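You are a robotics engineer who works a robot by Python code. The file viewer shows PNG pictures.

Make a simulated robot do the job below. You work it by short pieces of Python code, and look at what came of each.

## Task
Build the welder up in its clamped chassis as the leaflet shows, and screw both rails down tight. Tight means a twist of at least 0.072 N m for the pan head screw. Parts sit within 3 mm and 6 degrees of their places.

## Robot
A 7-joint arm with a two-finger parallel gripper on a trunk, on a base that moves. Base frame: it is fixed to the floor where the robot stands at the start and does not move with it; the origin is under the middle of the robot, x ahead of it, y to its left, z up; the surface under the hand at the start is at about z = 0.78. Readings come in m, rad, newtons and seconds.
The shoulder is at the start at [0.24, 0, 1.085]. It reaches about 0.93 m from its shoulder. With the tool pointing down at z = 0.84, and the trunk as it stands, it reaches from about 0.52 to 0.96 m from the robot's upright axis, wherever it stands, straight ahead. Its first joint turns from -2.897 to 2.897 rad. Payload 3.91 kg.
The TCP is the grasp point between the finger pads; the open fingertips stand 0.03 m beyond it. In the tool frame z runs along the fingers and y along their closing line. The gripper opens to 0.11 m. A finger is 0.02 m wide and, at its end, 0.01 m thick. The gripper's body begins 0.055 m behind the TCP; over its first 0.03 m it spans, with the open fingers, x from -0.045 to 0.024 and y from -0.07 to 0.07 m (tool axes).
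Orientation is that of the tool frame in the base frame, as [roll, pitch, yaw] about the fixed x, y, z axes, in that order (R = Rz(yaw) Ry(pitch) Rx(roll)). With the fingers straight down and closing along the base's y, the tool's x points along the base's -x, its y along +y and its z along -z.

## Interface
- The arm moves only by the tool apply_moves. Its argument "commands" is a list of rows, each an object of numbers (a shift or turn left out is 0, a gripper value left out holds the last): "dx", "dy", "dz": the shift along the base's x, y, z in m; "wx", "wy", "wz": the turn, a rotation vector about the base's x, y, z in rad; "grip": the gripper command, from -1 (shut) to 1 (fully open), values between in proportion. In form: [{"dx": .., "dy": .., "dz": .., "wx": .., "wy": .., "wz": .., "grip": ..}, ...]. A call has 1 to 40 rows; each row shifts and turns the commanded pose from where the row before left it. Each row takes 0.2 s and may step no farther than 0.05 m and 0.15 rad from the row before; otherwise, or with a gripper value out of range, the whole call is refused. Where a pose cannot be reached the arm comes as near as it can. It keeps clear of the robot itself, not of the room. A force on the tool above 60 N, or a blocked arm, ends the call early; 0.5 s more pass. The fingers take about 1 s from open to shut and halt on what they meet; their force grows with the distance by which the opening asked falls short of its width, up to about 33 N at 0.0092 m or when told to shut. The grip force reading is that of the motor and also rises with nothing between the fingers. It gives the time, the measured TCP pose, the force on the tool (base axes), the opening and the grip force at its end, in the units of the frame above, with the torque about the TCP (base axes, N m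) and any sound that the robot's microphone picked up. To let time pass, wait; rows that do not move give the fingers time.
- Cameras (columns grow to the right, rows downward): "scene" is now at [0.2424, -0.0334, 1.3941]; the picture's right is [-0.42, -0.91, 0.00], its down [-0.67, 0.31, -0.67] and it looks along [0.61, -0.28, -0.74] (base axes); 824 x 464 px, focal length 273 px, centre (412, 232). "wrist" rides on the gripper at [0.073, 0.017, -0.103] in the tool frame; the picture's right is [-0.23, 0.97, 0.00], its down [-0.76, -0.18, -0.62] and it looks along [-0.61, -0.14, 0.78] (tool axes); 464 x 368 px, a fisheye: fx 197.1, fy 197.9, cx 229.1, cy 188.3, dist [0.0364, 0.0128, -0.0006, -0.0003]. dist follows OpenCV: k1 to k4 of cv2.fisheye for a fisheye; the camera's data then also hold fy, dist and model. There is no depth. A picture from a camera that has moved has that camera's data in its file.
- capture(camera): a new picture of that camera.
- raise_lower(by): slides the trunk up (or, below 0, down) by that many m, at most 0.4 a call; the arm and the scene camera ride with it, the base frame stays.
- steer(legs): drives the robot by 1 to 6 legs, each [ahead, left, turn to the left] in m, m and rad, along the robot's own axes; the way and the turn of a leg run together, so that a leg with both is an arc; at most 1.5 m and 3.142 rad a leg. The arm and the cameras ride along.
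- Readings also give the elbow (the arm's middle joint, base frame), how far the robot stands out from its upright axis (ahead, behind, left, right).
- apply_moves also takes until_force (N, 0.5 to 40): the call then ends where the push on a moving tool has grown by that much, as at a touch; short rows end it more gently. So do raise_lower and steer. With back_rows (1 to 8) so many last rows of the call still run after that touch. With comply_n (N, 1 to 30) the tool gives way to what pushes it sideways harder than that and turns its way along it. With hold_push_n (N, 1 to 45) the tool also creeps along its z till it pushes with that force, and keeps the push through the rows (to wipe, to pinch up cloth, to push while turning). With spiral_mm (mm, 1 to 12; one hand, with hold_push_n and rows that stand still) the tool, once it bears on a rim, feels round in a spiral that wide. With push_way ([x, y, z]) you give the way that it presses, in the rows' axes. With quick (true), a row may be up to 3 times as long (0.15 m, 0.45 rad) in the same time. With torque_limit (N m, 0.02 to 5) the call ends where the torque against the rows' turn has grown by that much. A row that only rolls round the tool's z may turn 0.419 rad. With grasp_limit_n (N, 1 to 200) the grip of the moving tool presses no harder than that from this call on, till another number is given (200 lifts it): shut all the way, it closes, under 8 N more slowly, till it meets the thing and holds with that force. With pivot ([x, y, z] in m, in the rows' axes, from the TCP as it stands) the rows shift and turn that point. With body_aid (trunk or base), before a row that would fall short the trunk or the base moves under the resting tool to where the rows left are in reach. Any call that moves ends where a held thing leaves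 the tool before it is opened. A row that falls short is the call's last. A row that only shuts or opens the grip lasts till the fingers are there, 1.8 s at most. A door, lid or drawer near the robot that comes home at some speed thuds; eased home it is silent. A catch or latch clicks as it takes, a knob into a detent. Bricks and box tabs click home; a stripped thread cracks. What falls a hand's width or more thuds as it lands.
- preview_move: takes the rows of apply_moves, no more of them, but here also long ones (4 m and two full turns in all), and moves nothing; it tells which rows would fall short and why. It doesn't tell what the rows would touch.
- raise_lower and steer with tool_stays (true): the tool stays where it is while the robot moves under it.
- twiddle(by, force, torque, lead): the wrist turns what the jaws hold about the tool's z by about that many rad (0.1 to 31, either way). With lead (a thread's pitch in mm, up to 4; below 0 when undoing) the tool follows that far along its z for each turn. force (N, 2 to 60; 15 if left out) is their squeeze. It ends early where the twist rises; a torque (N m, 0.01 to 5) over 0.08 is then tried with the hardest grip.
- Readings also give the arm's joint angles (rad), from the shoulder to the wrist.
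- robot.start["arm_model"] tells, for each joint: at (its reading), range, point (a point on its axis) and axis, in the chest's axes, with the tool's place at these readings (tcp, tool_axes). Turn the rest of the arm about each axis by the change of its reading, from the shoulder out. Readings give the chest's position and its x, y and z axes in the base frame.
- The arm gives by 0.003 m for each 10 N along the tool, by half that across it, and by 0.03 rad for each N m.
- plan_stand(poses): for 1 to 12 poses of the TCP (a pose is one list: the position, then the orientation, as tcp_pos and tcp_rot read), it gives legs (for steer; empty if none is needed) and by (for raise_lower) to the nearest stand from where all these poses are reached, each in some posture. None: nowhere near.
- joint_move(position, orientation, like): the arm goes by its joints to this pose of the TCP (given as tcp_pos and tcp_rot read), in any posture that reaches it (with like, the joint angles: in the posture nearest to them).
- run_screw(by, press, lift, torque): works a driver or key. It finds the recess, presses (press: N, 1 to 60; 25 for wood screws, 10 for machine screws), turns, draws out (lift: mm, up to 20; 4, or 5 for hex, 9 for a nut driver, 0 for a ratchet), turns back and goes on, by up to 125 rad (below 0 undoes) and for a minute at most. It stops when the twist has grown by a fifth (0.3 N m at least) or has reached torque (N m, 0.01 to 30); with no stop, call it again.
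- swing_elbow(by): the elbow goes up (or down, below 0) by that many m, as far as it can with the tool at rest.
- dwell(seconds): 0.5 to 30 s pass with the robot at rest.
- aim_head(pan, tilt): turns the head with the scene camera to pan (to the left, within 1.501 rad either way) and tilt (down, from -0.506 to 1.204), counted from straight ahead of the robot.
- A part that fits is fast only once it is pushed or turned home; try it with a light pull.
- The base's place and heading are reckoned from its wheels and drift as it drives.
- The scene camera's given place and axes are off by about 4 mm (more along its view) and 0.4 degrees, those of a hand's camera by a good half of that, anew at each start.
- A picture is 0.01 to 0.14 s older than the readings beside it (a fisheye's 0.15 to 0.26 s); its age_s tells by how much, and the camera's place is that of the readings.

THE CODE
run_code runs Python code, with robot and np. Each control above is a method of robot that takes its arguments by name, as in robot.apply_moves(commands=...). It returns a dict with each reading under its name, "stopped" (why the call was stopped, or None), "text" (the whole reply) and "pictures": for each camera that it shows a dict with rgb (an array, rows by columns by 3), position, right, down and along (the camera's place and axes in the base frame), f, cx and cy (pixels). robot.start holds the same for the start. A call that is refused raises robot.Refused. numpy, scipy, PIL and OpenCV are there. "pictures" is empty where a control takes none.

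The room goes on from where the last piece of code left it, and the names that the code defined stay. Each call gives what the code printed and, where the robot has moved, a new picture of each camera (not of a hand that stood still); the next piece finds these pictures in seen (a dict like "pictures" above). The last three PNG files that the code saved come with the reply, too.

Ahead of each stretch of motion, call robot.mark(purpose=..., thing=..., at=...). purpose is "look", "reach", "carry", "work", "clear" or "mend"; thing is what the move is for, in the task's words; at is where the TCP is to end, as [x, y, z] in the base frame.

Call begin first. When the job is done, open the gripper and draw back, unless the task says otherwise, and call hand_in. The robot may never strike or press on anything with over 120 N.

Request:
begin()

```text
The code runs in /workdir/runs/start0.
time: 0.0
tcp_pos: [0.55, -0.0816, 1.1411]
tcp_rot: [-3.14, 0.001, -3.141]
contact_force: [-0.1, 1.4, 0.2]
wrist_torque: [0.02, -0.01, 0.01]
grip_width: 0.1101
finger_force: 0.1
joint angles: [1.426, 1.895, -0.958, 2.122, -0.948, 1.873, -2.244]
elbow: [0.3157, -0.3275, 1.2175]
trunk travel left (down, up): [-0.6, 0.082]
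robot x, y, heading: [0.0014, -0.0029, -0.001]
stands out: [0.601, 0.34, 0.34, 0.4]
chest position: [0.1398, -0.0006, 1.0846]
chest axes: [[1.0, 0.0, 0.0], [0.0, 1.0, 0.0], [0.0, 0.0, 1.0]]
head pan, tilt: [-0.431, 0.834]
at 0 s; pictures: scene, wrist
```

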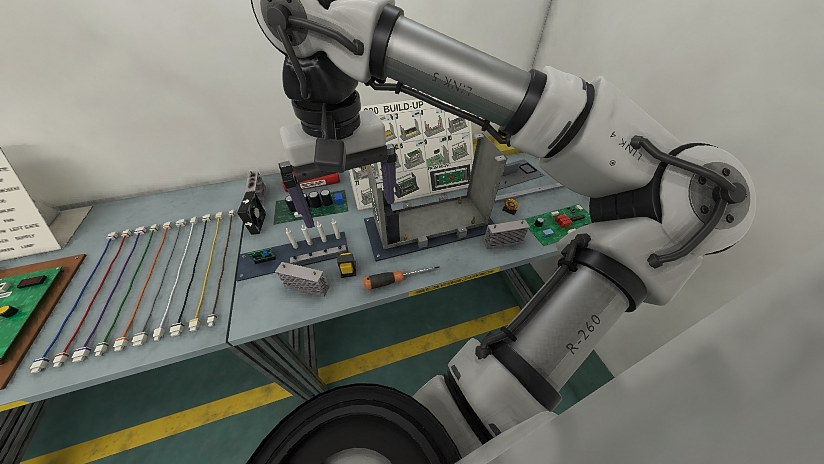

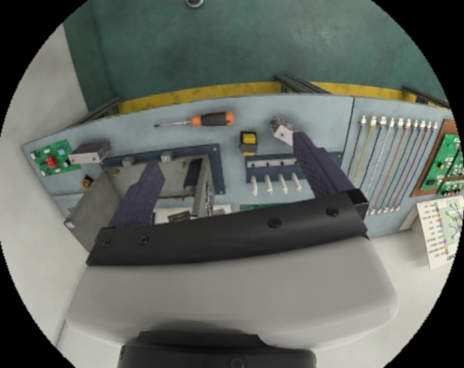

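```python
import numpy as np, cv2, os
from PIL import Image
print(robot.start.keys())
print(robot.start['text'])
for k,v in robot.start['pictures'].items():
    print(k, {a:(b if a!='rgb' else b.shape) for a,b in v.items()})
print(robot.start['arm_model'])
print([m for m in dir(robot) if not m.startswith('_')])
def crop(p,x0,y0,x1,y1,s,name):
    im=Image.fromarray(p['rgb'][y0:y1,x0:x1]).resize((int((x1-x0)*s),int((y1-y0)*s)),Image.LANCZOS); im.save(name)
p=robot.start['pictures']['scene']
crop(p,340,90,520,220,7,'a.png')
crop(p,220,150,420,310,6,'b.png')
crop(p,400,130,620,300,6,'c.png')
```

```text
dict_keys(['stopped', 'text', 'time', 'tcp_pos', 'tcp_rot', 'contact_force', 'wrist_torque', 'grip_width', 'finger_force', 'joint angles', 'elbow', 'trunk travel left (down, up)', 'robot x, y, heading', 'stands out', 'chest position', 'chest axes', 'head pan, tilt', 'pictures', 'arm_model'])
time: 0.0
tcp_pos: [0.55, -0.0816, 1.1411]
tcp_rot: [-3.14, 0.001, -3.141]
contact_force: [-0.1, 1.4, 0.2]
wrist_torque: [0.02, -0.01, 0.01]
grip_width: 0.1101
finger_force: 0.1
joint angles: [1.426, 1.895, -0.958, 2.122, -0.948, 1.873, -2.244]
elbow: [0.3157, -0.3275, 1.2175]
trunk travel left (down, up): [-0.6, 0.082]
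robot x, y, heading: [0.0014, -0.0029, -0.001]
stands out: [0.601, 0.34, 0.34, 0.4]
chest position: [0.1398, -0.0006, 1.0846]
chest axes: [[1.0, 0.0, 0.0], [0.0, 1.0, 0.0], [0.0, 0.0, 1.0]]
head pan, tilt: [-0.431, 0.834]
scene {'position': array([ 0.2424, -0.0334,  1.3941]), 'right': array([-0.4185, -0.9082,  0.    ]), 'down': array([-0.6732,  0.3102, -0.6712]), 'along': array([ 0.6096, -0.2809, -0.7413]), 'f': 272.7, 'cx': 412.0, 'cy': 232.0, 'age_s': 0.113, 'rgb': (464, 824, 3)}
wrist {'position': array([ 0.4775, -0.0635,  1.244 ]), 'right': array([2.268e-01, 9.739e-01, 1.000e-04]), 'down': array([ 0.7623, -0.1776,  0.6224]), 'along': array([ 0.6062, -0.141 , -0.7827]), 'f': 197.1, 'cx': 229.1, 'cy': 188.3, 'fy': 197.9, 'dist': array([ 0.0364,  0.0128, -0.0006, -0.0003]), 'model': 'fisheye', 'age_s': 0.189, 'rgb': (368, 464, 3)}
{'at': [1.42593, 1.89613, -0.95801, 2.12249, -0.94719, 1.87187, -2.24362], 'range': [[-2.86234, 2.86234], [-1.15192, 2.16421], [-2.56563, 2.56563], [0.03491, 2.56563], [-2.86234, 2.86234], [-2.00713, 2.00713], [-3.00197, 3.00197]], 'point': [[0.1, 0.0, 0.1], [0.1, 0.0, 0.0], [0.1148, -0.1013, 0.0345], [0.1769, -0.327, 0.1343], [0.264, -0.2635, 0.1881], [0.4097, -0.0807, 0.2607], [0.4097, -0.0807, 0.1907]], 'axis': [[0.0, 0.0, -1.0], [-0.9895, -0.1443, 0.0], [0.1367, -0.9376, 0.3196], [-0.6068, 0.1758, 0.7752], [0.5952, 0.7469, 0.2966], [-0.782, 0.6232, -0.0001], [0.0001, 0.0, -1.0]], 'slides': [False, False, False, False, False, False, False], 'tcp': [0.4097, -0.0807, 0.0557], 'tool_axes': [[-1.0, 0.0, -0.0001], [0.0, 1.0, 0.0], [0.0001, 0.0, -1.0]]}
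['Refused', 'start']
at 0 s; pictures: a.png, b.png, c.png
```

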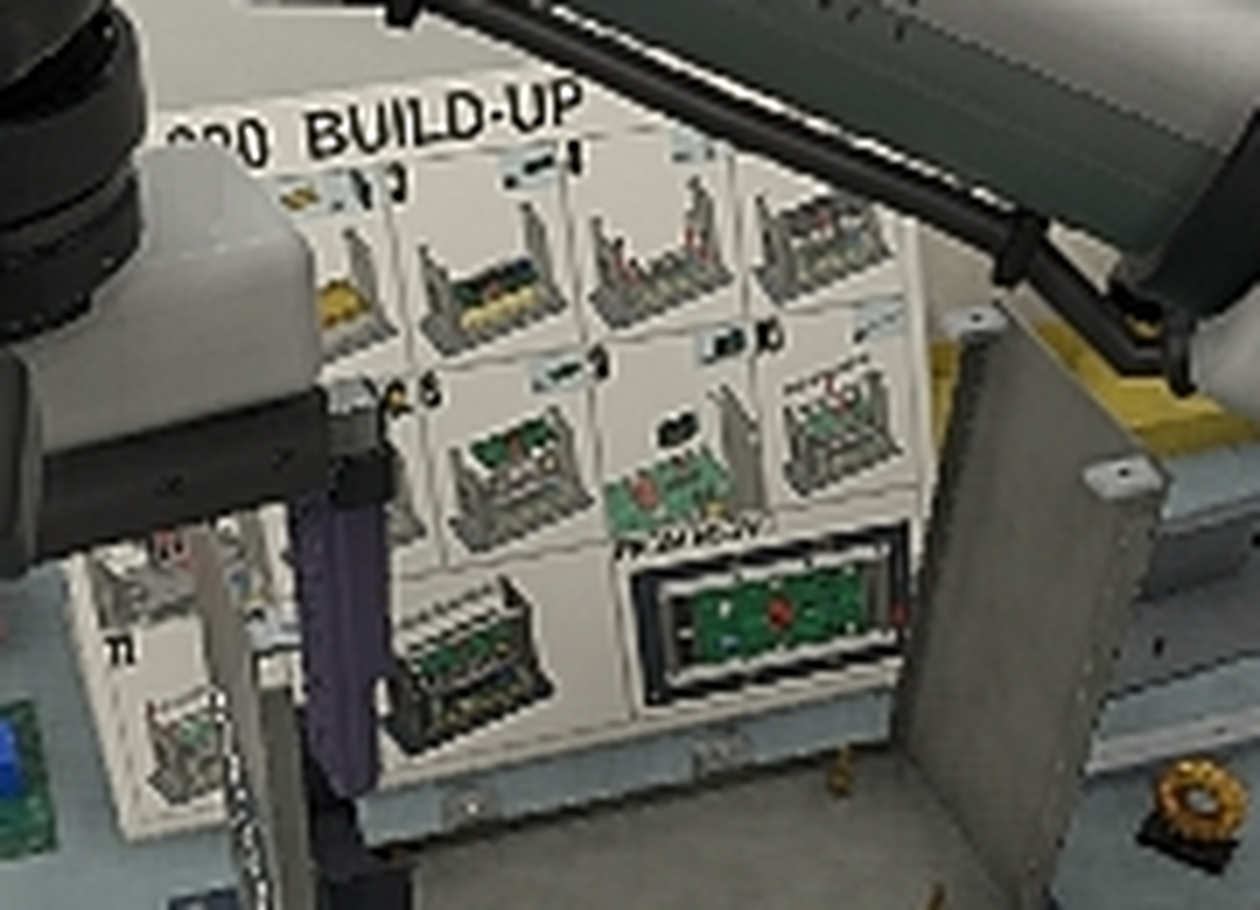

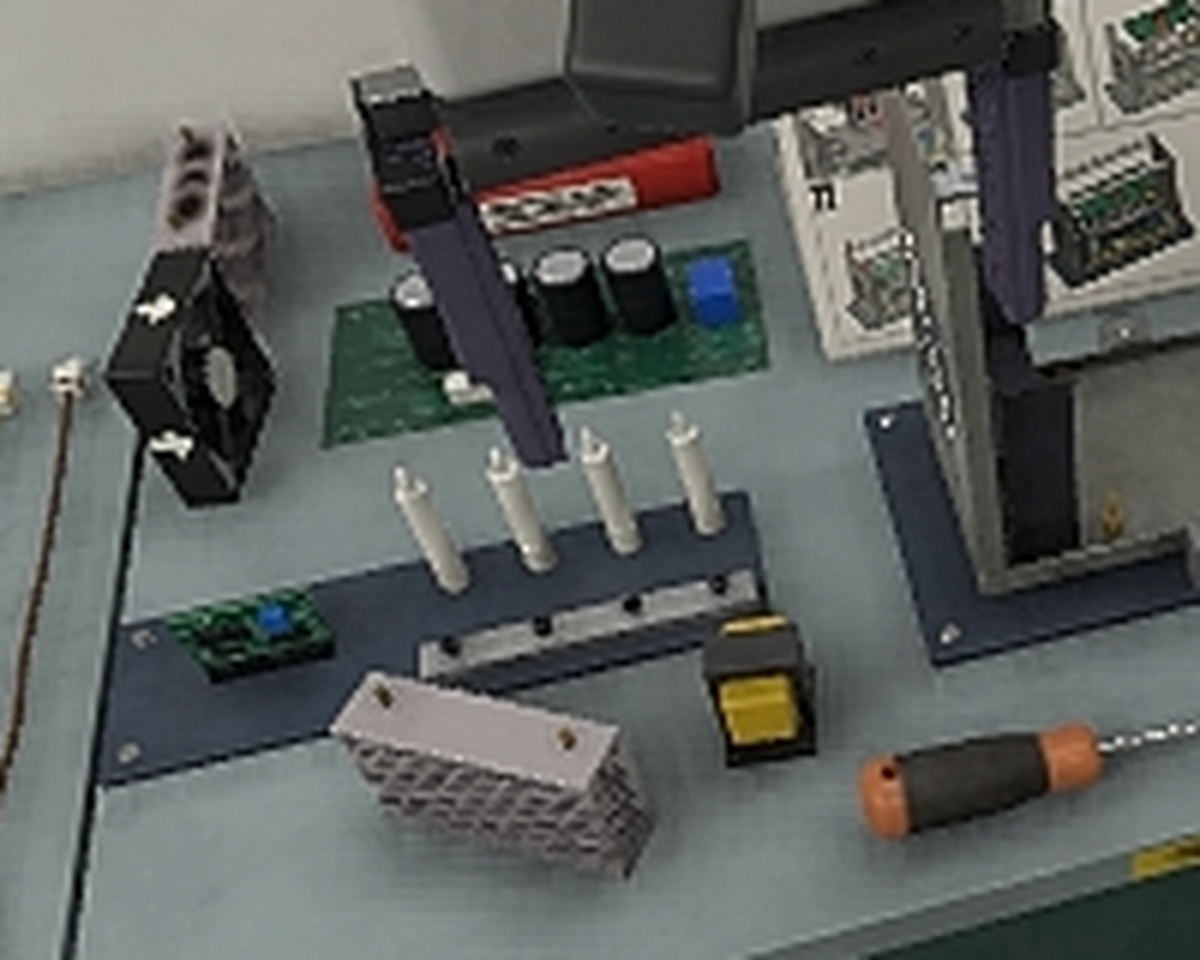

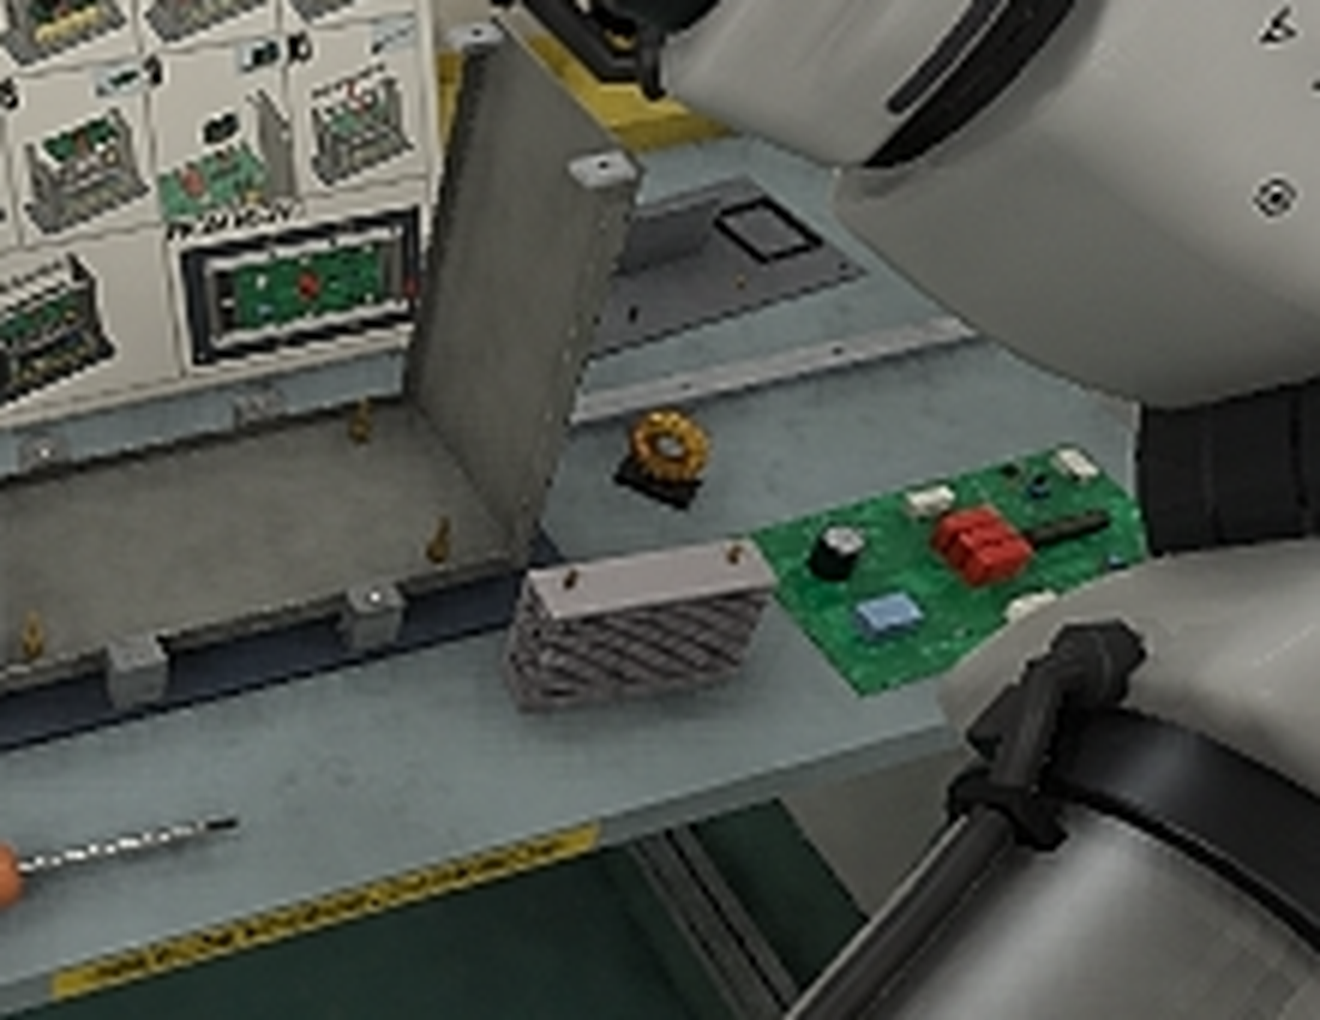

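```python
from scipy.spatial.transform import Rotation as Rot
np.set_printoptions(precision=4,suppress=True,linewidth=160)
def ray(p,u,v):
    if p.get('model')=='fisheye':
        x=(u-p['cx'])/p['f']; y=(v-p['cy'])/p['fy']; td=np.hypot(x,y); k=p['dist']; t=td
        for _ in range(20):
            t2=t*t; f=t*(1+k[0]*t2+k[1]*t2**2+k[2]*t2**3+k[3]*t2**4)-td
            df=1+3*k[0]*t2+5*k[1]*t2**2+7*k[2]*t2**3+9*k[3]*t2**4; t-=f/df
        s=np.sin(t)/max(td,1e-9); d=np.array([x*s,y*s,np.cos(t)])
    else:
        d=np.array([(u-p['cx'])/p['f'],(v-p['cy'])/p['f'],1.]); d/=np.linalg.norm(d)
    w=d[0]*p['right']+d[1]*p['down']+d[2]*p['along']
    return w/np.linalg.norm(w)
def onz(p,u,v,z):
    d=ray(p,u,v); return p['position']+d*(z-p['position'][2])/d[2]
def proj(p,X):
    X=np.asarray(X,float); D=X-p['position']
    x=D@p['right']; y=D@p['down']; z=D@p['along']
    if p.get('model')=='fisheye':
        r=np.hypot(x,y); t=np.arctan2(r,z); k=p['dist']; t2=t*t
        td=t*(1+k[0]*t2+k[1]*t2**2+k[2]*t2**3+k[3]*t2**4); s=td/np.maximum(r,1e-12)
        return np.stack([p['cx']+p['f']*x*s,p['cy']+p['fy']*y*s],-1)
    return np.stack([p['cx']+p['f']*x/z,p['cy']+p['f']*y/z],-1)
def tri(obs):
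    A=np.zeros((3,3)); b=np.zeros(3)
    for p,u,v in obs:
        d=ray(p,u,v); M=np.eye(3)-np.outer(d,d); A+=M; b+=M@p['position']
    X=np.linalg.solve(A,b)
    return X,[np.round(proj(p,X)-[u,v],2) for p,u,v in obs]
def ortho(p,x0,x1,y0,y1,z,res,name=None,grid=0.02):
    # top view: up=+x, left=+y
    xs=np.arange(x1,x0,-res); ys=np.arange(y1,y0,-res)
    XX,YY=np.meshgrid(xs,ys,indexing='ij'); P=np.stack([XX,YY,np.full_like(XX,z)],-1)
    uv=proj(p,P).astype(np.float32)
    im=cv2.remap(p['rgb'],uv[...,0],uv[...,1],cv2.INTER_CUBIC)
    if grid:
        for g in np.arange(np.ceil(x0/grid)*grid,x1,grid):
            r=int(round((x1-g)/res)); cv2.line(im,(0,r),(8,r),(255,0,0),1); cv2.putText(im,'%.3f'%g,(9,r+4),0,0.38,(255,255,0),1)
        for g in np.arange(np.ceil(y0/grid)*grid,y1,grid):
            c=int(round((y1-g)/res)); cv2.line(im,(c,0),(c,8),(255,0,0),1); cv2.putText(im,'%.3f'%g,(c-20,20),0,0.38,(255,255,0),1)
    if name: Image.fromarray(im).save(name)
    return im
S0=robot.start['pictures']['scene']; W0=robot.start['pictures']['wrist']
ortho(S0,0.45,1.05,-0.8,0.2,0.78,0.0007,'a.png',0.05)
ortho(W0,0.45,1.05,-0.8,0.2,0.78,0.0007,'b.png',0.05)
crop(W0,20,80,340,240,4.5,'c.png')
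```

```text
at 0 s; pictures: a.png, b.png, c.png
```

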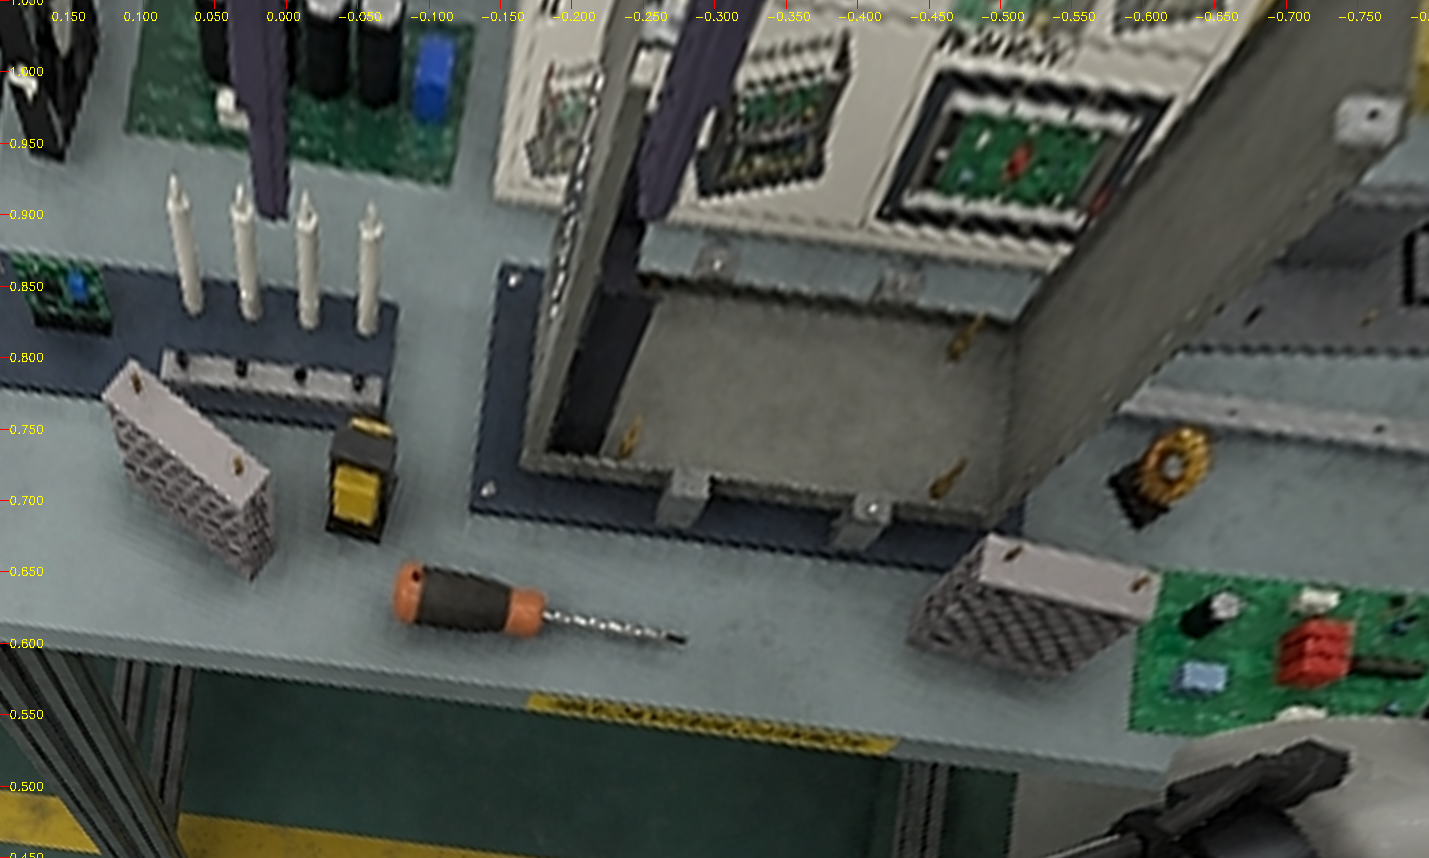

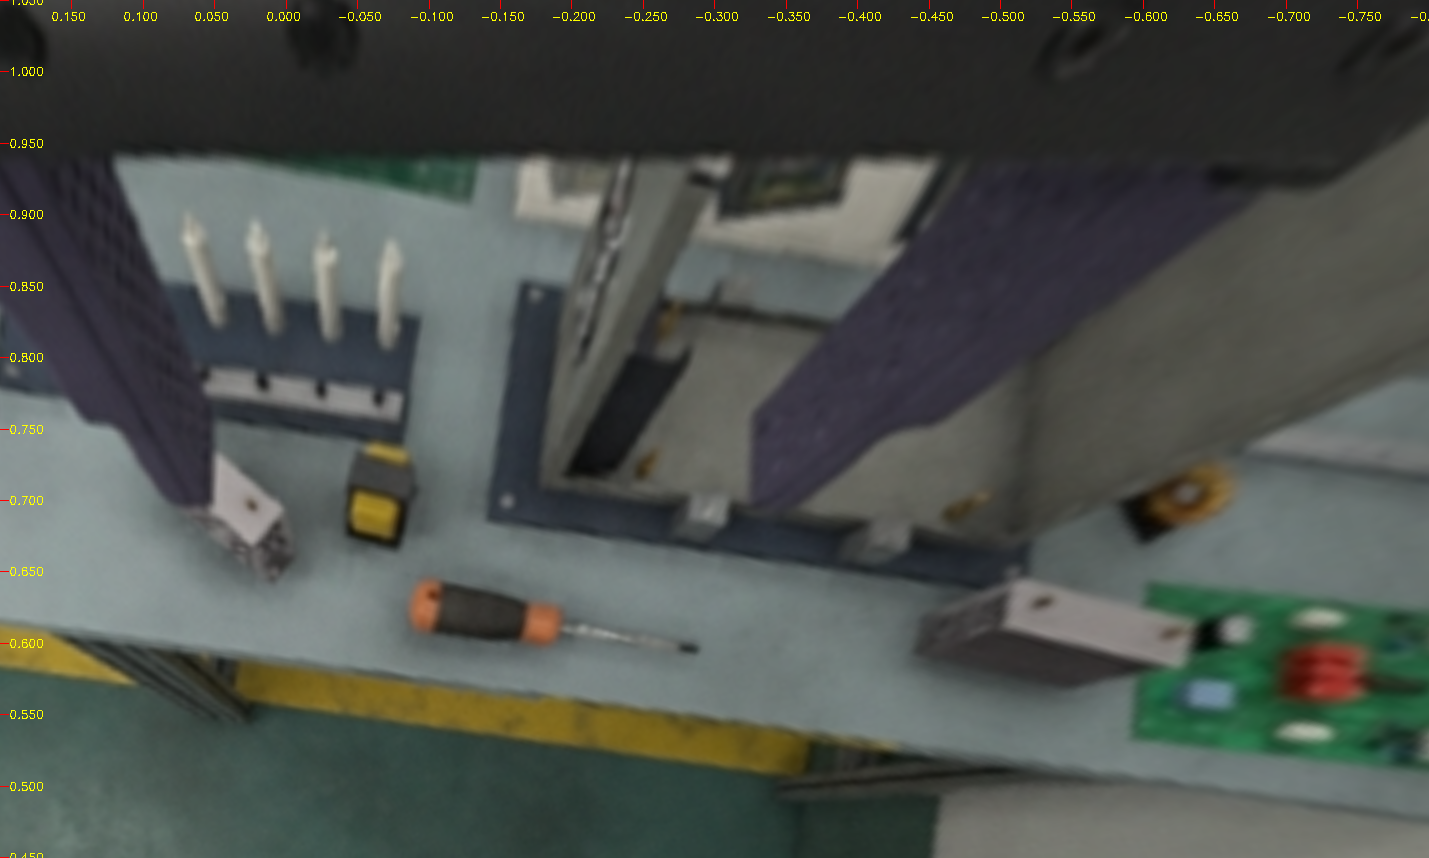

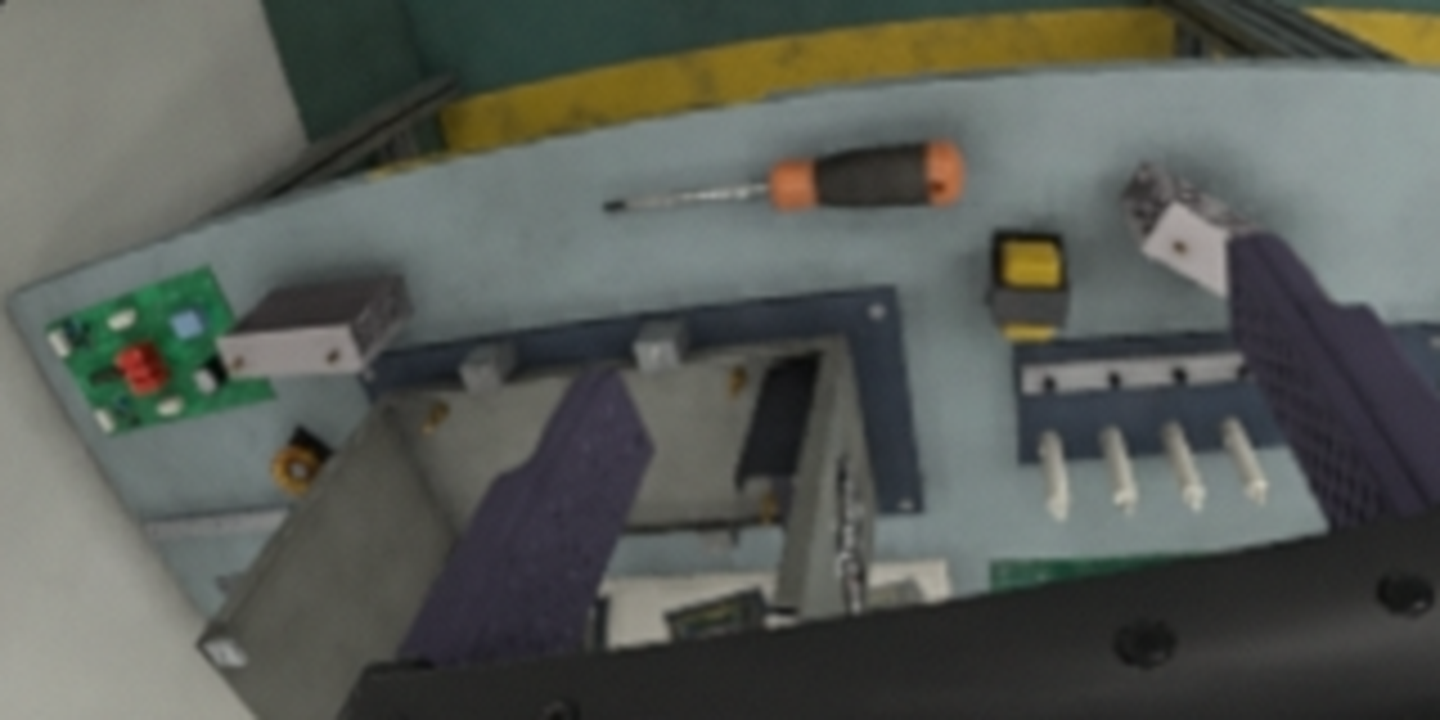

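```python
for uv in [(595,350),(613,376),(510,272),(527,305),(325,385),(300,400)]:
    print(uv,onz(S0,*uv,0.0))
print('tab',tri([(S0,500.3,158.3),(W0,70.3,225)]))
print('jig screw',tri([(S0,378,255.3),(W0,214.8,149.2)]))
print('jig screw2',tri([(S0,367.3,220.2),(W0,221.5,192)]))
print('driver tip',tri([(S0,439.5,267.3),(W0,154.3,126)]))
print('bench corner',onz(W0,22,146,0.78))
crop(S0,0,130,270,400,4.5,'a.png')
crop(W0,330,90,464,290,5,'b.png')
```

```text
(595, 350) [ 0.293  -1.0551  0.    ]
(613, 376) [ 0.1732 -1.0341  0.    ]
(510, 272) [ 0.8408 -0.966   0.    ]
(527, 305) [ 0.6252 -0.9127  0.    ]
(325, 385) [0.6981 0.1947 0.    ]
(300, 400) [0.6851 0.3085 0.    ]
tab (array([ 0.6667, -0.4601,  1.0293]), [array([-0.09,  0.96]), array([-0.22,  0.97])])
jig screw (array([ 0.6853, -0.1423,  0.8105]), [array([ 1.85, -1.06]), array([ 2.18, -0.84])])
jig screw2 (array([ 0.795 , -0.1525,  0.8406]), [array([ 1.7 , -1.28]), array([ 2.03, -1.13])])
driver tip (array([ 0.5919, -0.2773,  0.7938]), [array([ 0.75, -0.79]), array([ 0.97, -0.71])])
bench corner [ 0.4758 -0.8354  0.78  ]
at 0 s; pictures: a.png, b.png
```

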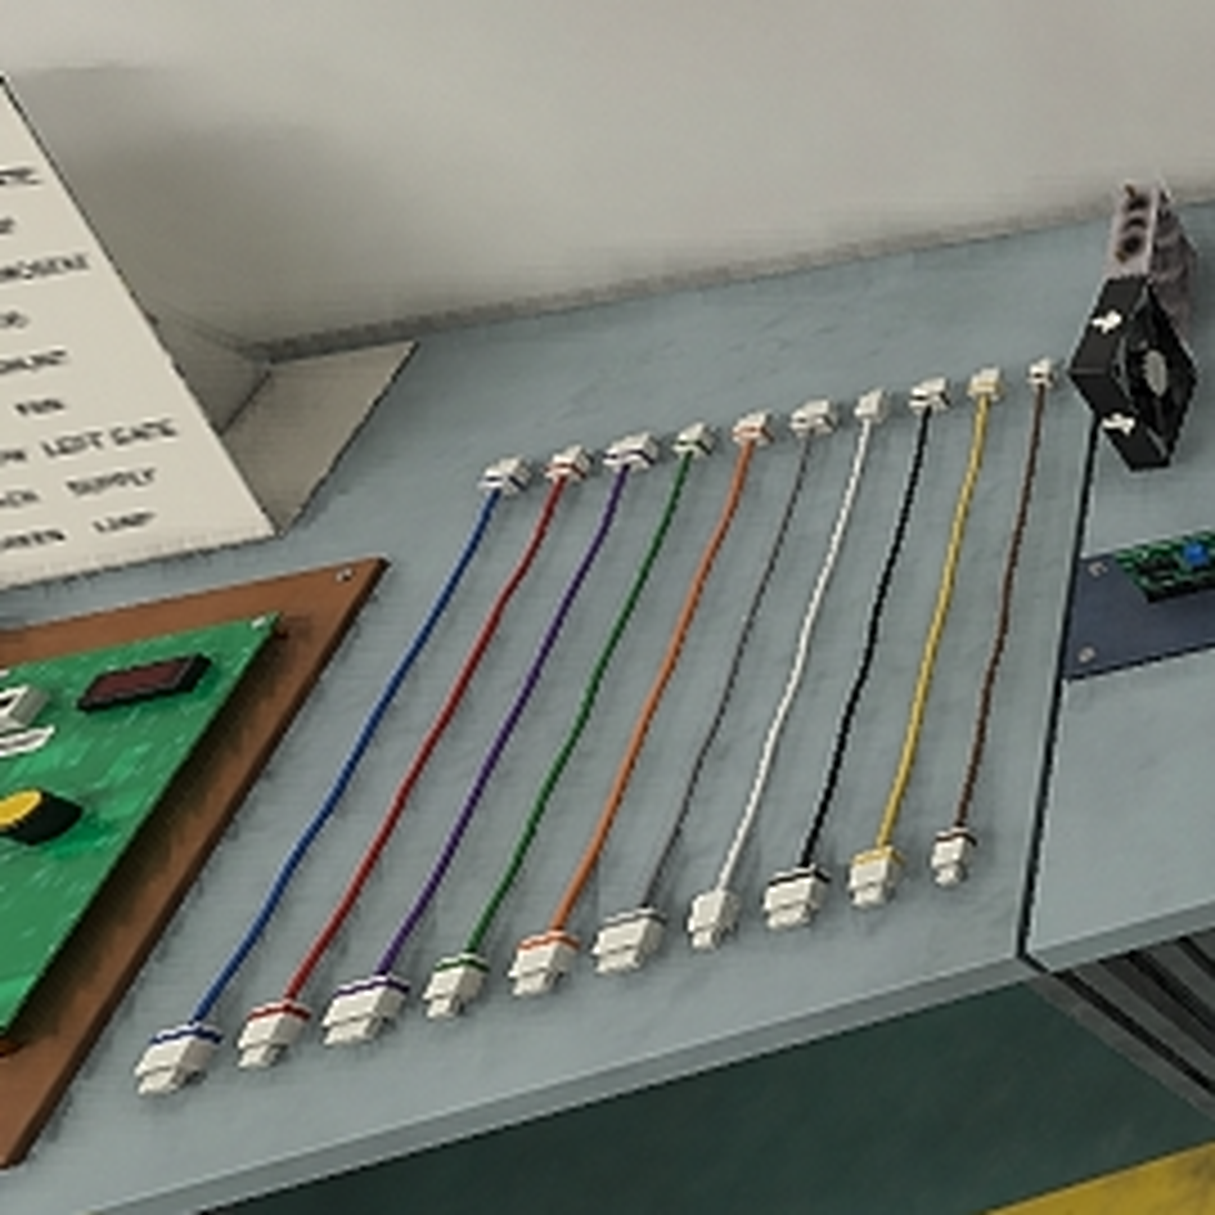

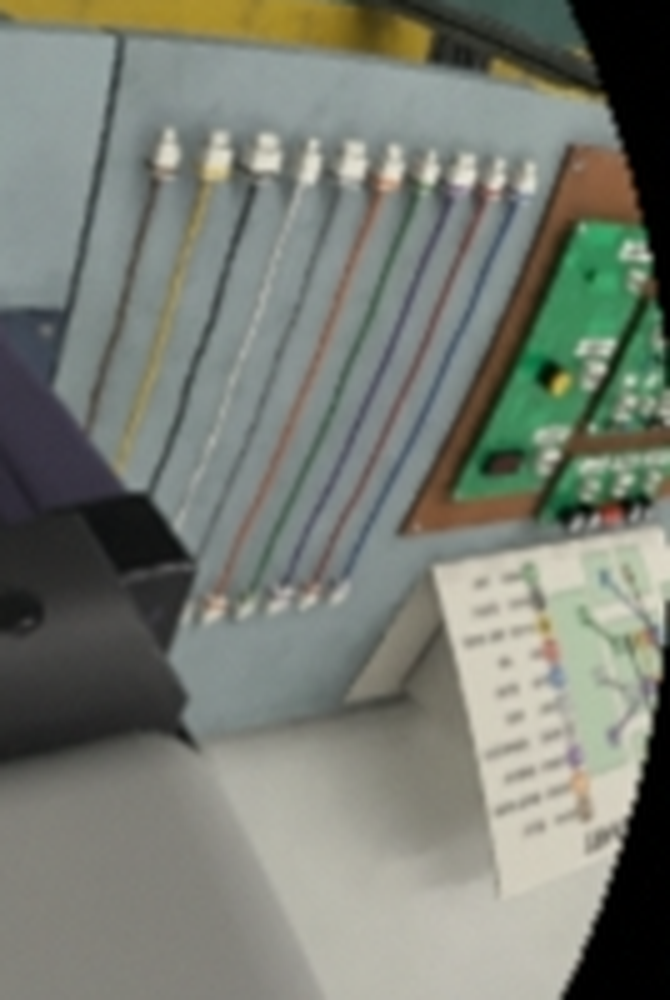

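```python
robot.mark(purpose="look",thing="leaflet and chassis",at=[0.68,-0.34,1.14])
r=robot.steer(legs=[[0.150,-0.180,-0.122]])
print(r['text'])
```

```text
time: 2.3
tcp_pos: [0.6746, -0.3291, 1.1403]
tcp_rot: [-3.14, 0.0, 3.029]
contact_force: [-0.2, 0.0, -0.2]
wrist_torque: [-0.01, -0.02, 0.01]
grip_width: 0.1101
finger_force: 0.2
joint angles: [1.426, 1.895, -0.958, 2.122, -0.948, 1.871, -2.244]
elbow: [0.4168, -0.5492, 1.2173]
trunk travel left (down, up): [-0.6, 0.082]
robot x, y, heading: [0.1382, -0.1887, -0.112]
stands out: [0.601, 0.34, 0.34, 0.4]
chest position: [0.276, -0.2031, 1.0845]
chest axes: [[0.9935, -0.1136, -0.0001], [0.1136, 0.9935, 0.0002], [0.0001, -0.0002, 1.0]]
head pan, tilt: [-0.431, 0.834]
at 2 s; pictures: scene, wrist
```

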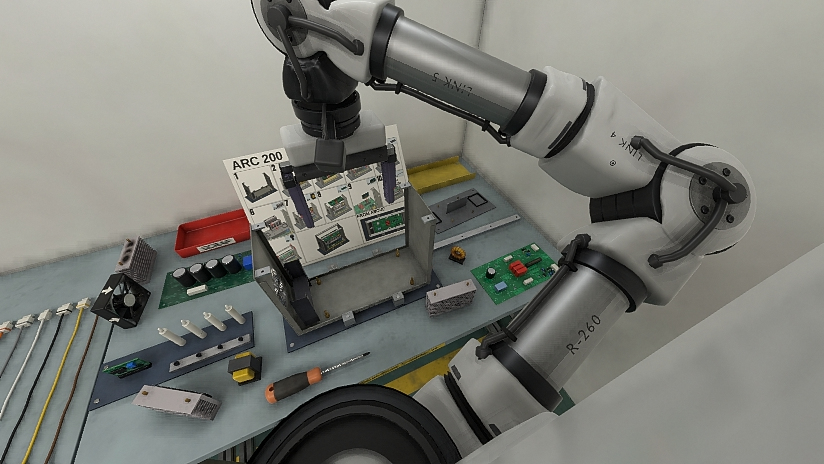

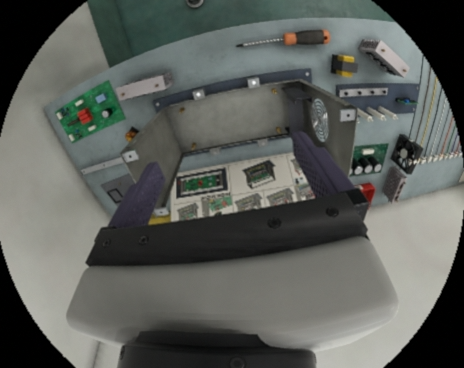

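```python
S1=seen['scene']; W1=seen['wrist']
print({a:b for a,b in S1.items() if a!='rgb'})
crop(S1,215,115,445,345,5.5,'a.png')
crop(S1,80,195,290,435,5.5,'b.png')
crop(S1,395,145,575,325,7,'c.png')
```

```text
{'position': array([ 0.3743, -0.2474,  1.3941]), 'right': array([-0.5189, -0.8548, -0.0001]), 'down': array([-0.6337,  0.3848, -0.671 ]), 'along': array([ 0.5737, -0.3481, -0.7414]), 'f': 272.7, 'cx': 412.0, 'cy': 232.0, 'age_s': 0.136}
at 2 s; pictures: a.png, b.png, c.png
```

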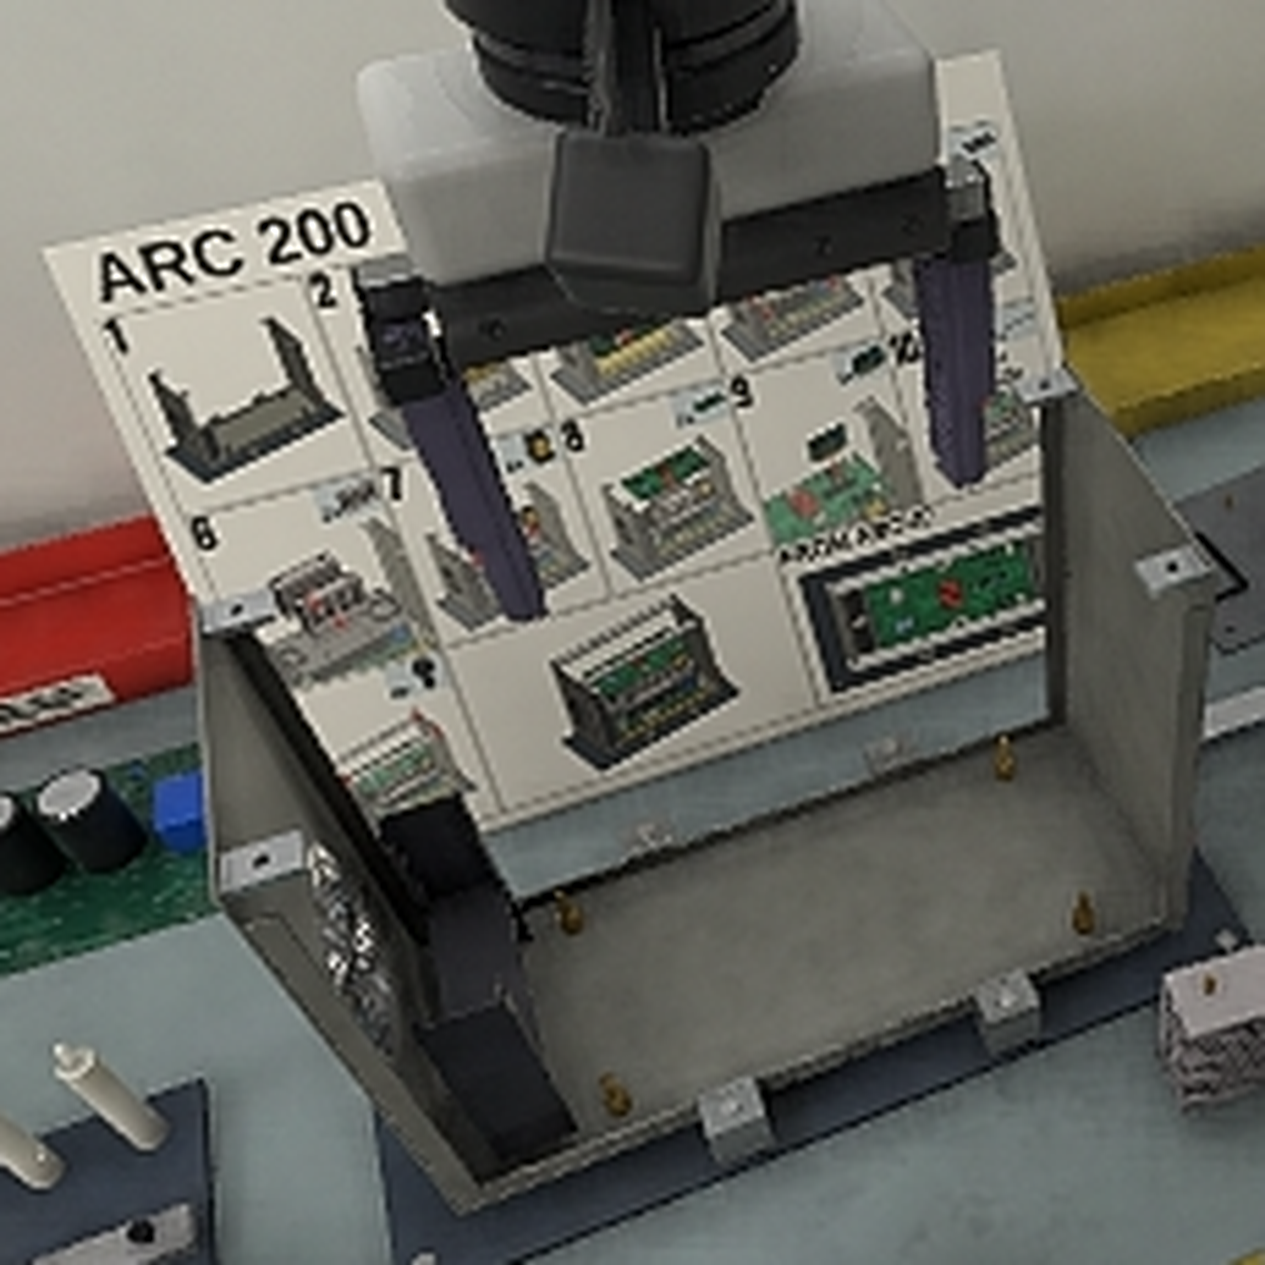

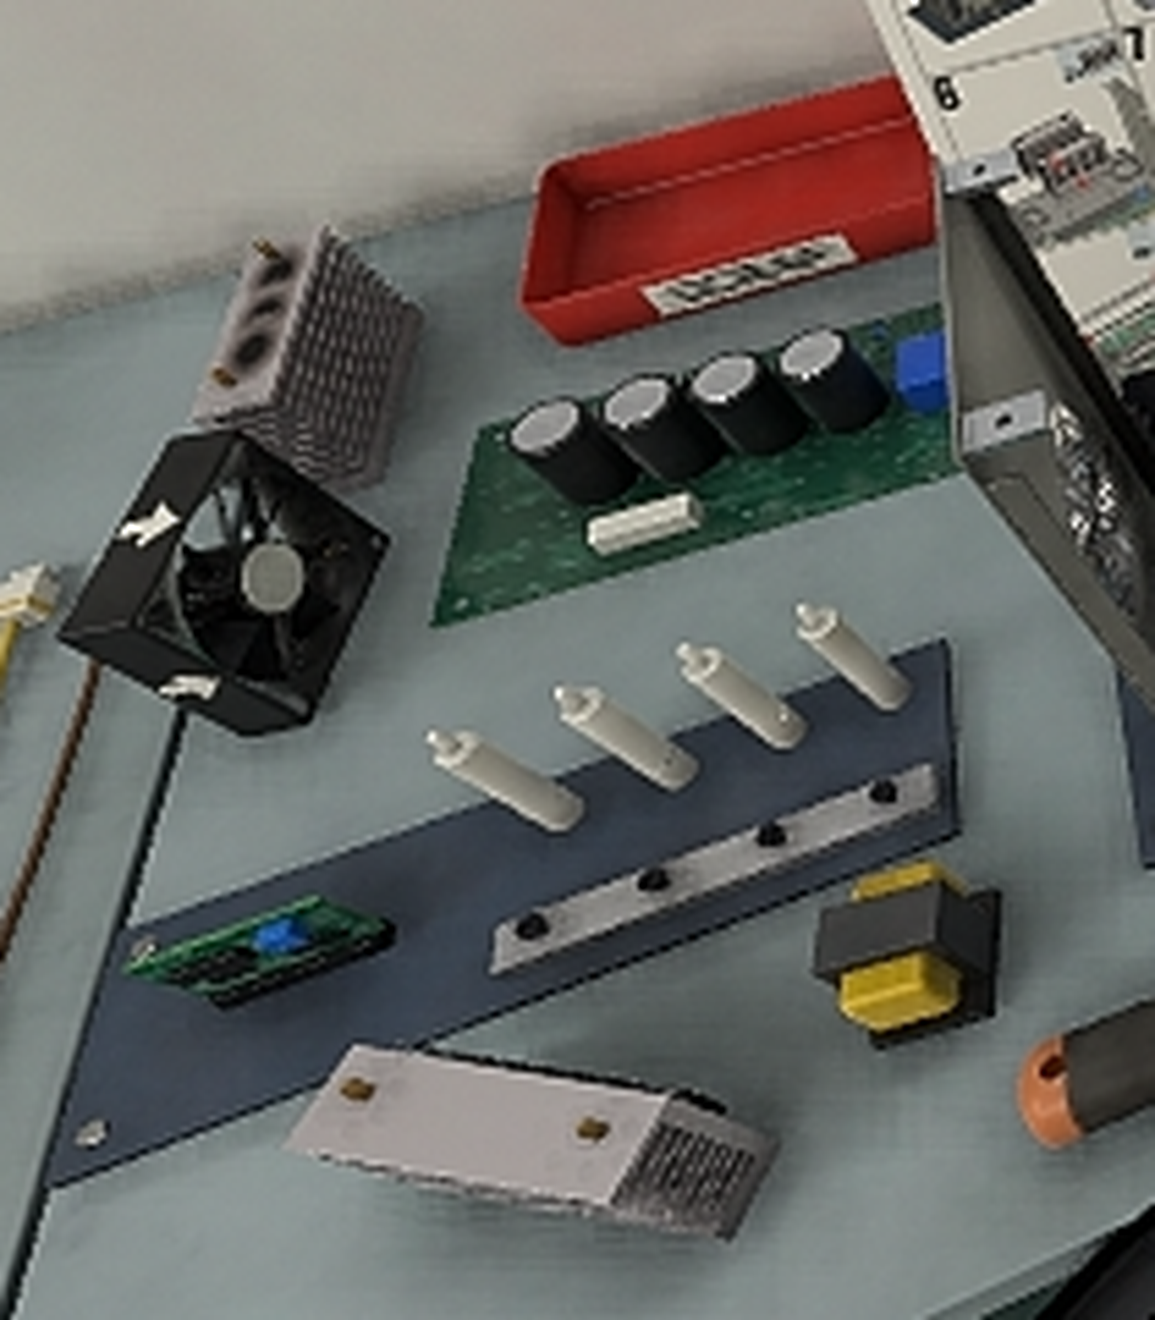

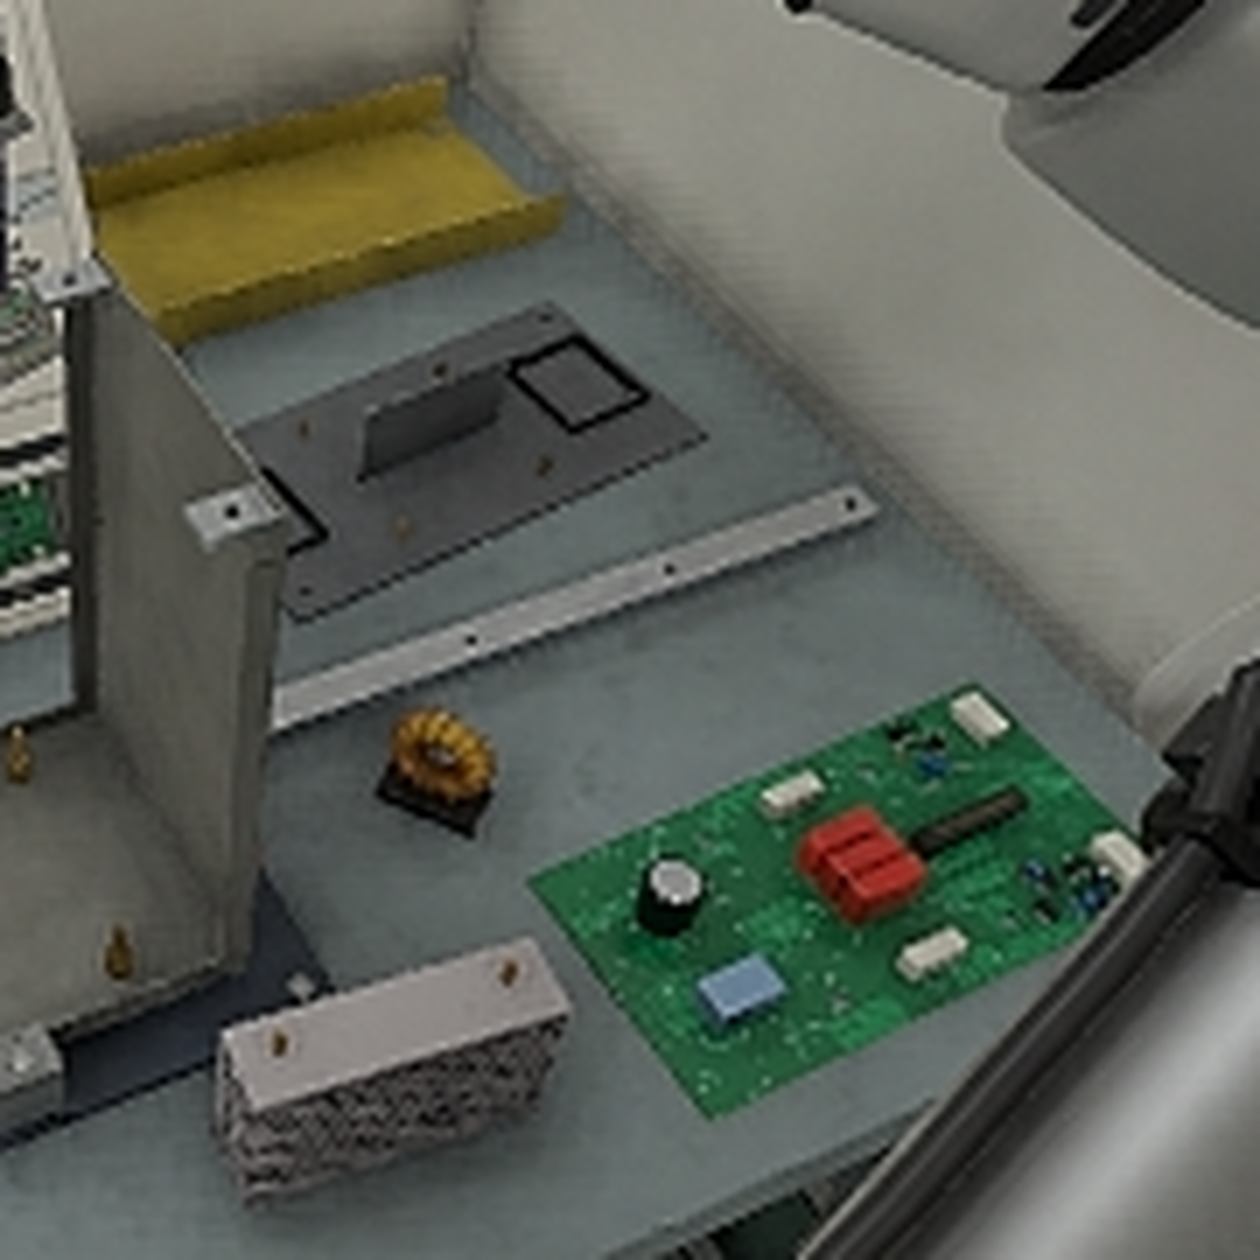

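```python
def c2(x0,y0,s): return lambda a,b:(x0+a/s-0.5,y0+b/s-0.5)
f=c2(215,115,5.5)
TH=-0.122
U=np.array([np.cos(TH),np.sin(TH),0]); V=np.array([-np.sin(TH),np.cos(TH),0]); Z=np.array([0,0,1.])
def uv(X): X=np.asarray(X); return np.stack([X@U,X@V,X[...,2]],-1)
def xyz(q): q=np.asarray(q,float); return q[...,0:1]*U+q[...,1:2]*V+q[...,2:3]*Z
g=c2(400,130,6); h=c2(340,90,7); b=c2(220,150,6)
for n,o in dict(tabRN=[(S1,*f(1175,567)),(S0,*g(603,165))],tabRF=[(S1,*f(1045,385)),(S0,*g(478,37))],
   pinRF=[(S1,*f(1004,768)),(S0,*g(359,430))],pinRN=[(S1,*f(1084,922)),(S0,*g(438,550))],pinLN=[(S1,*f(617,1103)),(S0,*g(33,648))],
   clampRN=[(S1,*f(1008,993)),(S0,*g(374,596))]).items():
    X,e=tri(o); print(n,uv(X),e)
BL=onz(S0,*b(828,358),0.78); print('BL',uv(BL))
def onv(p,u,v,vv):
    d=ray(p,u,v); return p['position']+d*(vv-p['position']@V)/(d@V)
print('bottom',uv(onz(S1,*f(480,838),0.78)),uv(onz(S1,*f(1043,672),0.78)))
for zz in (0.98,1.0,1.02,1.04,1.06):
    print(zz,uv(onz(S1,*f(43,250),zz)),uv(onz(S1,*f(999,48),zz)))
AM=robot.start['arm_model']
def orthoB(p,u0,u1,v0,v1,z,res,name=None,grid=0.02):
    us=np.arange(u1,u0,-res); vs=np.arange(v1,v0,-res)
    UU,VV=np.meshgrid(us,vs,indexing='ij'); P=xyz(np.stack([UU,VV,np.full_like(UU,z)],-1))
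    m=proj(p,P).astype(np.float32)
    im=cv2.remap(p['rgb'],m[...,0],m[...,1],cv2.INTER_CUBIC)
    if grid:
        for g in np.arange(np.ceil(u0/grid)*grid,u1,grid):
            r=int(round((u1-g)/res)); cv2.line(im,(0,r),(8,r),(255,0,0),1); cv2.putText(im,'%.3f'%g,(9,r+4),0,0.38,(255,255,0),1)
        for g in np.arange(np.ceil(v0/grid)*grid,v1,grid):
            c=int(round((v1-g)/res)); cv2.line(im,(c,0),(c,8),(255,0,0),1); cv2.putText(im,'%.3f'%g,(c-20,20),0,0.38,(255,255,0),1)
    if name: Image.fromarray(im).save(name)
    return im
orthoB(S1,0.55,1.25,-0.95,0.35,0.78,0.0009,'a.png',0.05)
orthoB(W1,0.55,1.25,-0.95,0.35,0.78,0.0009,'b.png',0.05)
crop(W1,30,10,430,240,3.6,'c.png')
```

```text
tabRN [ 0.7217 -0.377   1.0322] [array([-0.29, -0.19]), array([0.2 , 0.17])]
tabRF [ 0.8299 -0.3762  1.0322] [array([0.27, 0.26]), array([-0.22, -0.21])]
pinRF [ 0.8199 -0.3451  0.8196] [array([-0.,  0.]), array([-0.02,  0.01])]
pinRN [ 0.7254 -0.3446  0.8209] [array([-0.1 , -0.06]), array([0.06, 0.06])]
pinLN [ 0.7271 -0.1376  0.8184] [array([-0.06, -0.04]), array([0.03, 0.04])]
clampRN [ 0.7054 -0.3005  0.823 ] [array([0., 0.]), array([-0.02,  0.  ])]
BL [ 0.9253 -0.0334  0.78  ]
bottom [ 0.915  -0.1022  0.78  ] [ 0.9008 -0.3992  0.78  ]
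0.98 [1.1917 0.004  0.98  ] [ 1.1929 -0.5009  0.98  ]
1.0 [ 1.1536 -0.0059  1.    ] [ 1.1547 -0.4864  1.    ]
1.02 [ 1.1154 -0.0157  1.02  ] [ 1.1165 -0.4718  1.02  ]
1.04 [ 1.0773 -0.0256  1.04  ] [ 1.0783 -0.4573  1.04  ]
1.06 [ 1.0391 -0.0354  1.06  ] [ 1.04   -0.4428  1.06  ]
at 2 s; pictures: a.png, b.png, c.png
```

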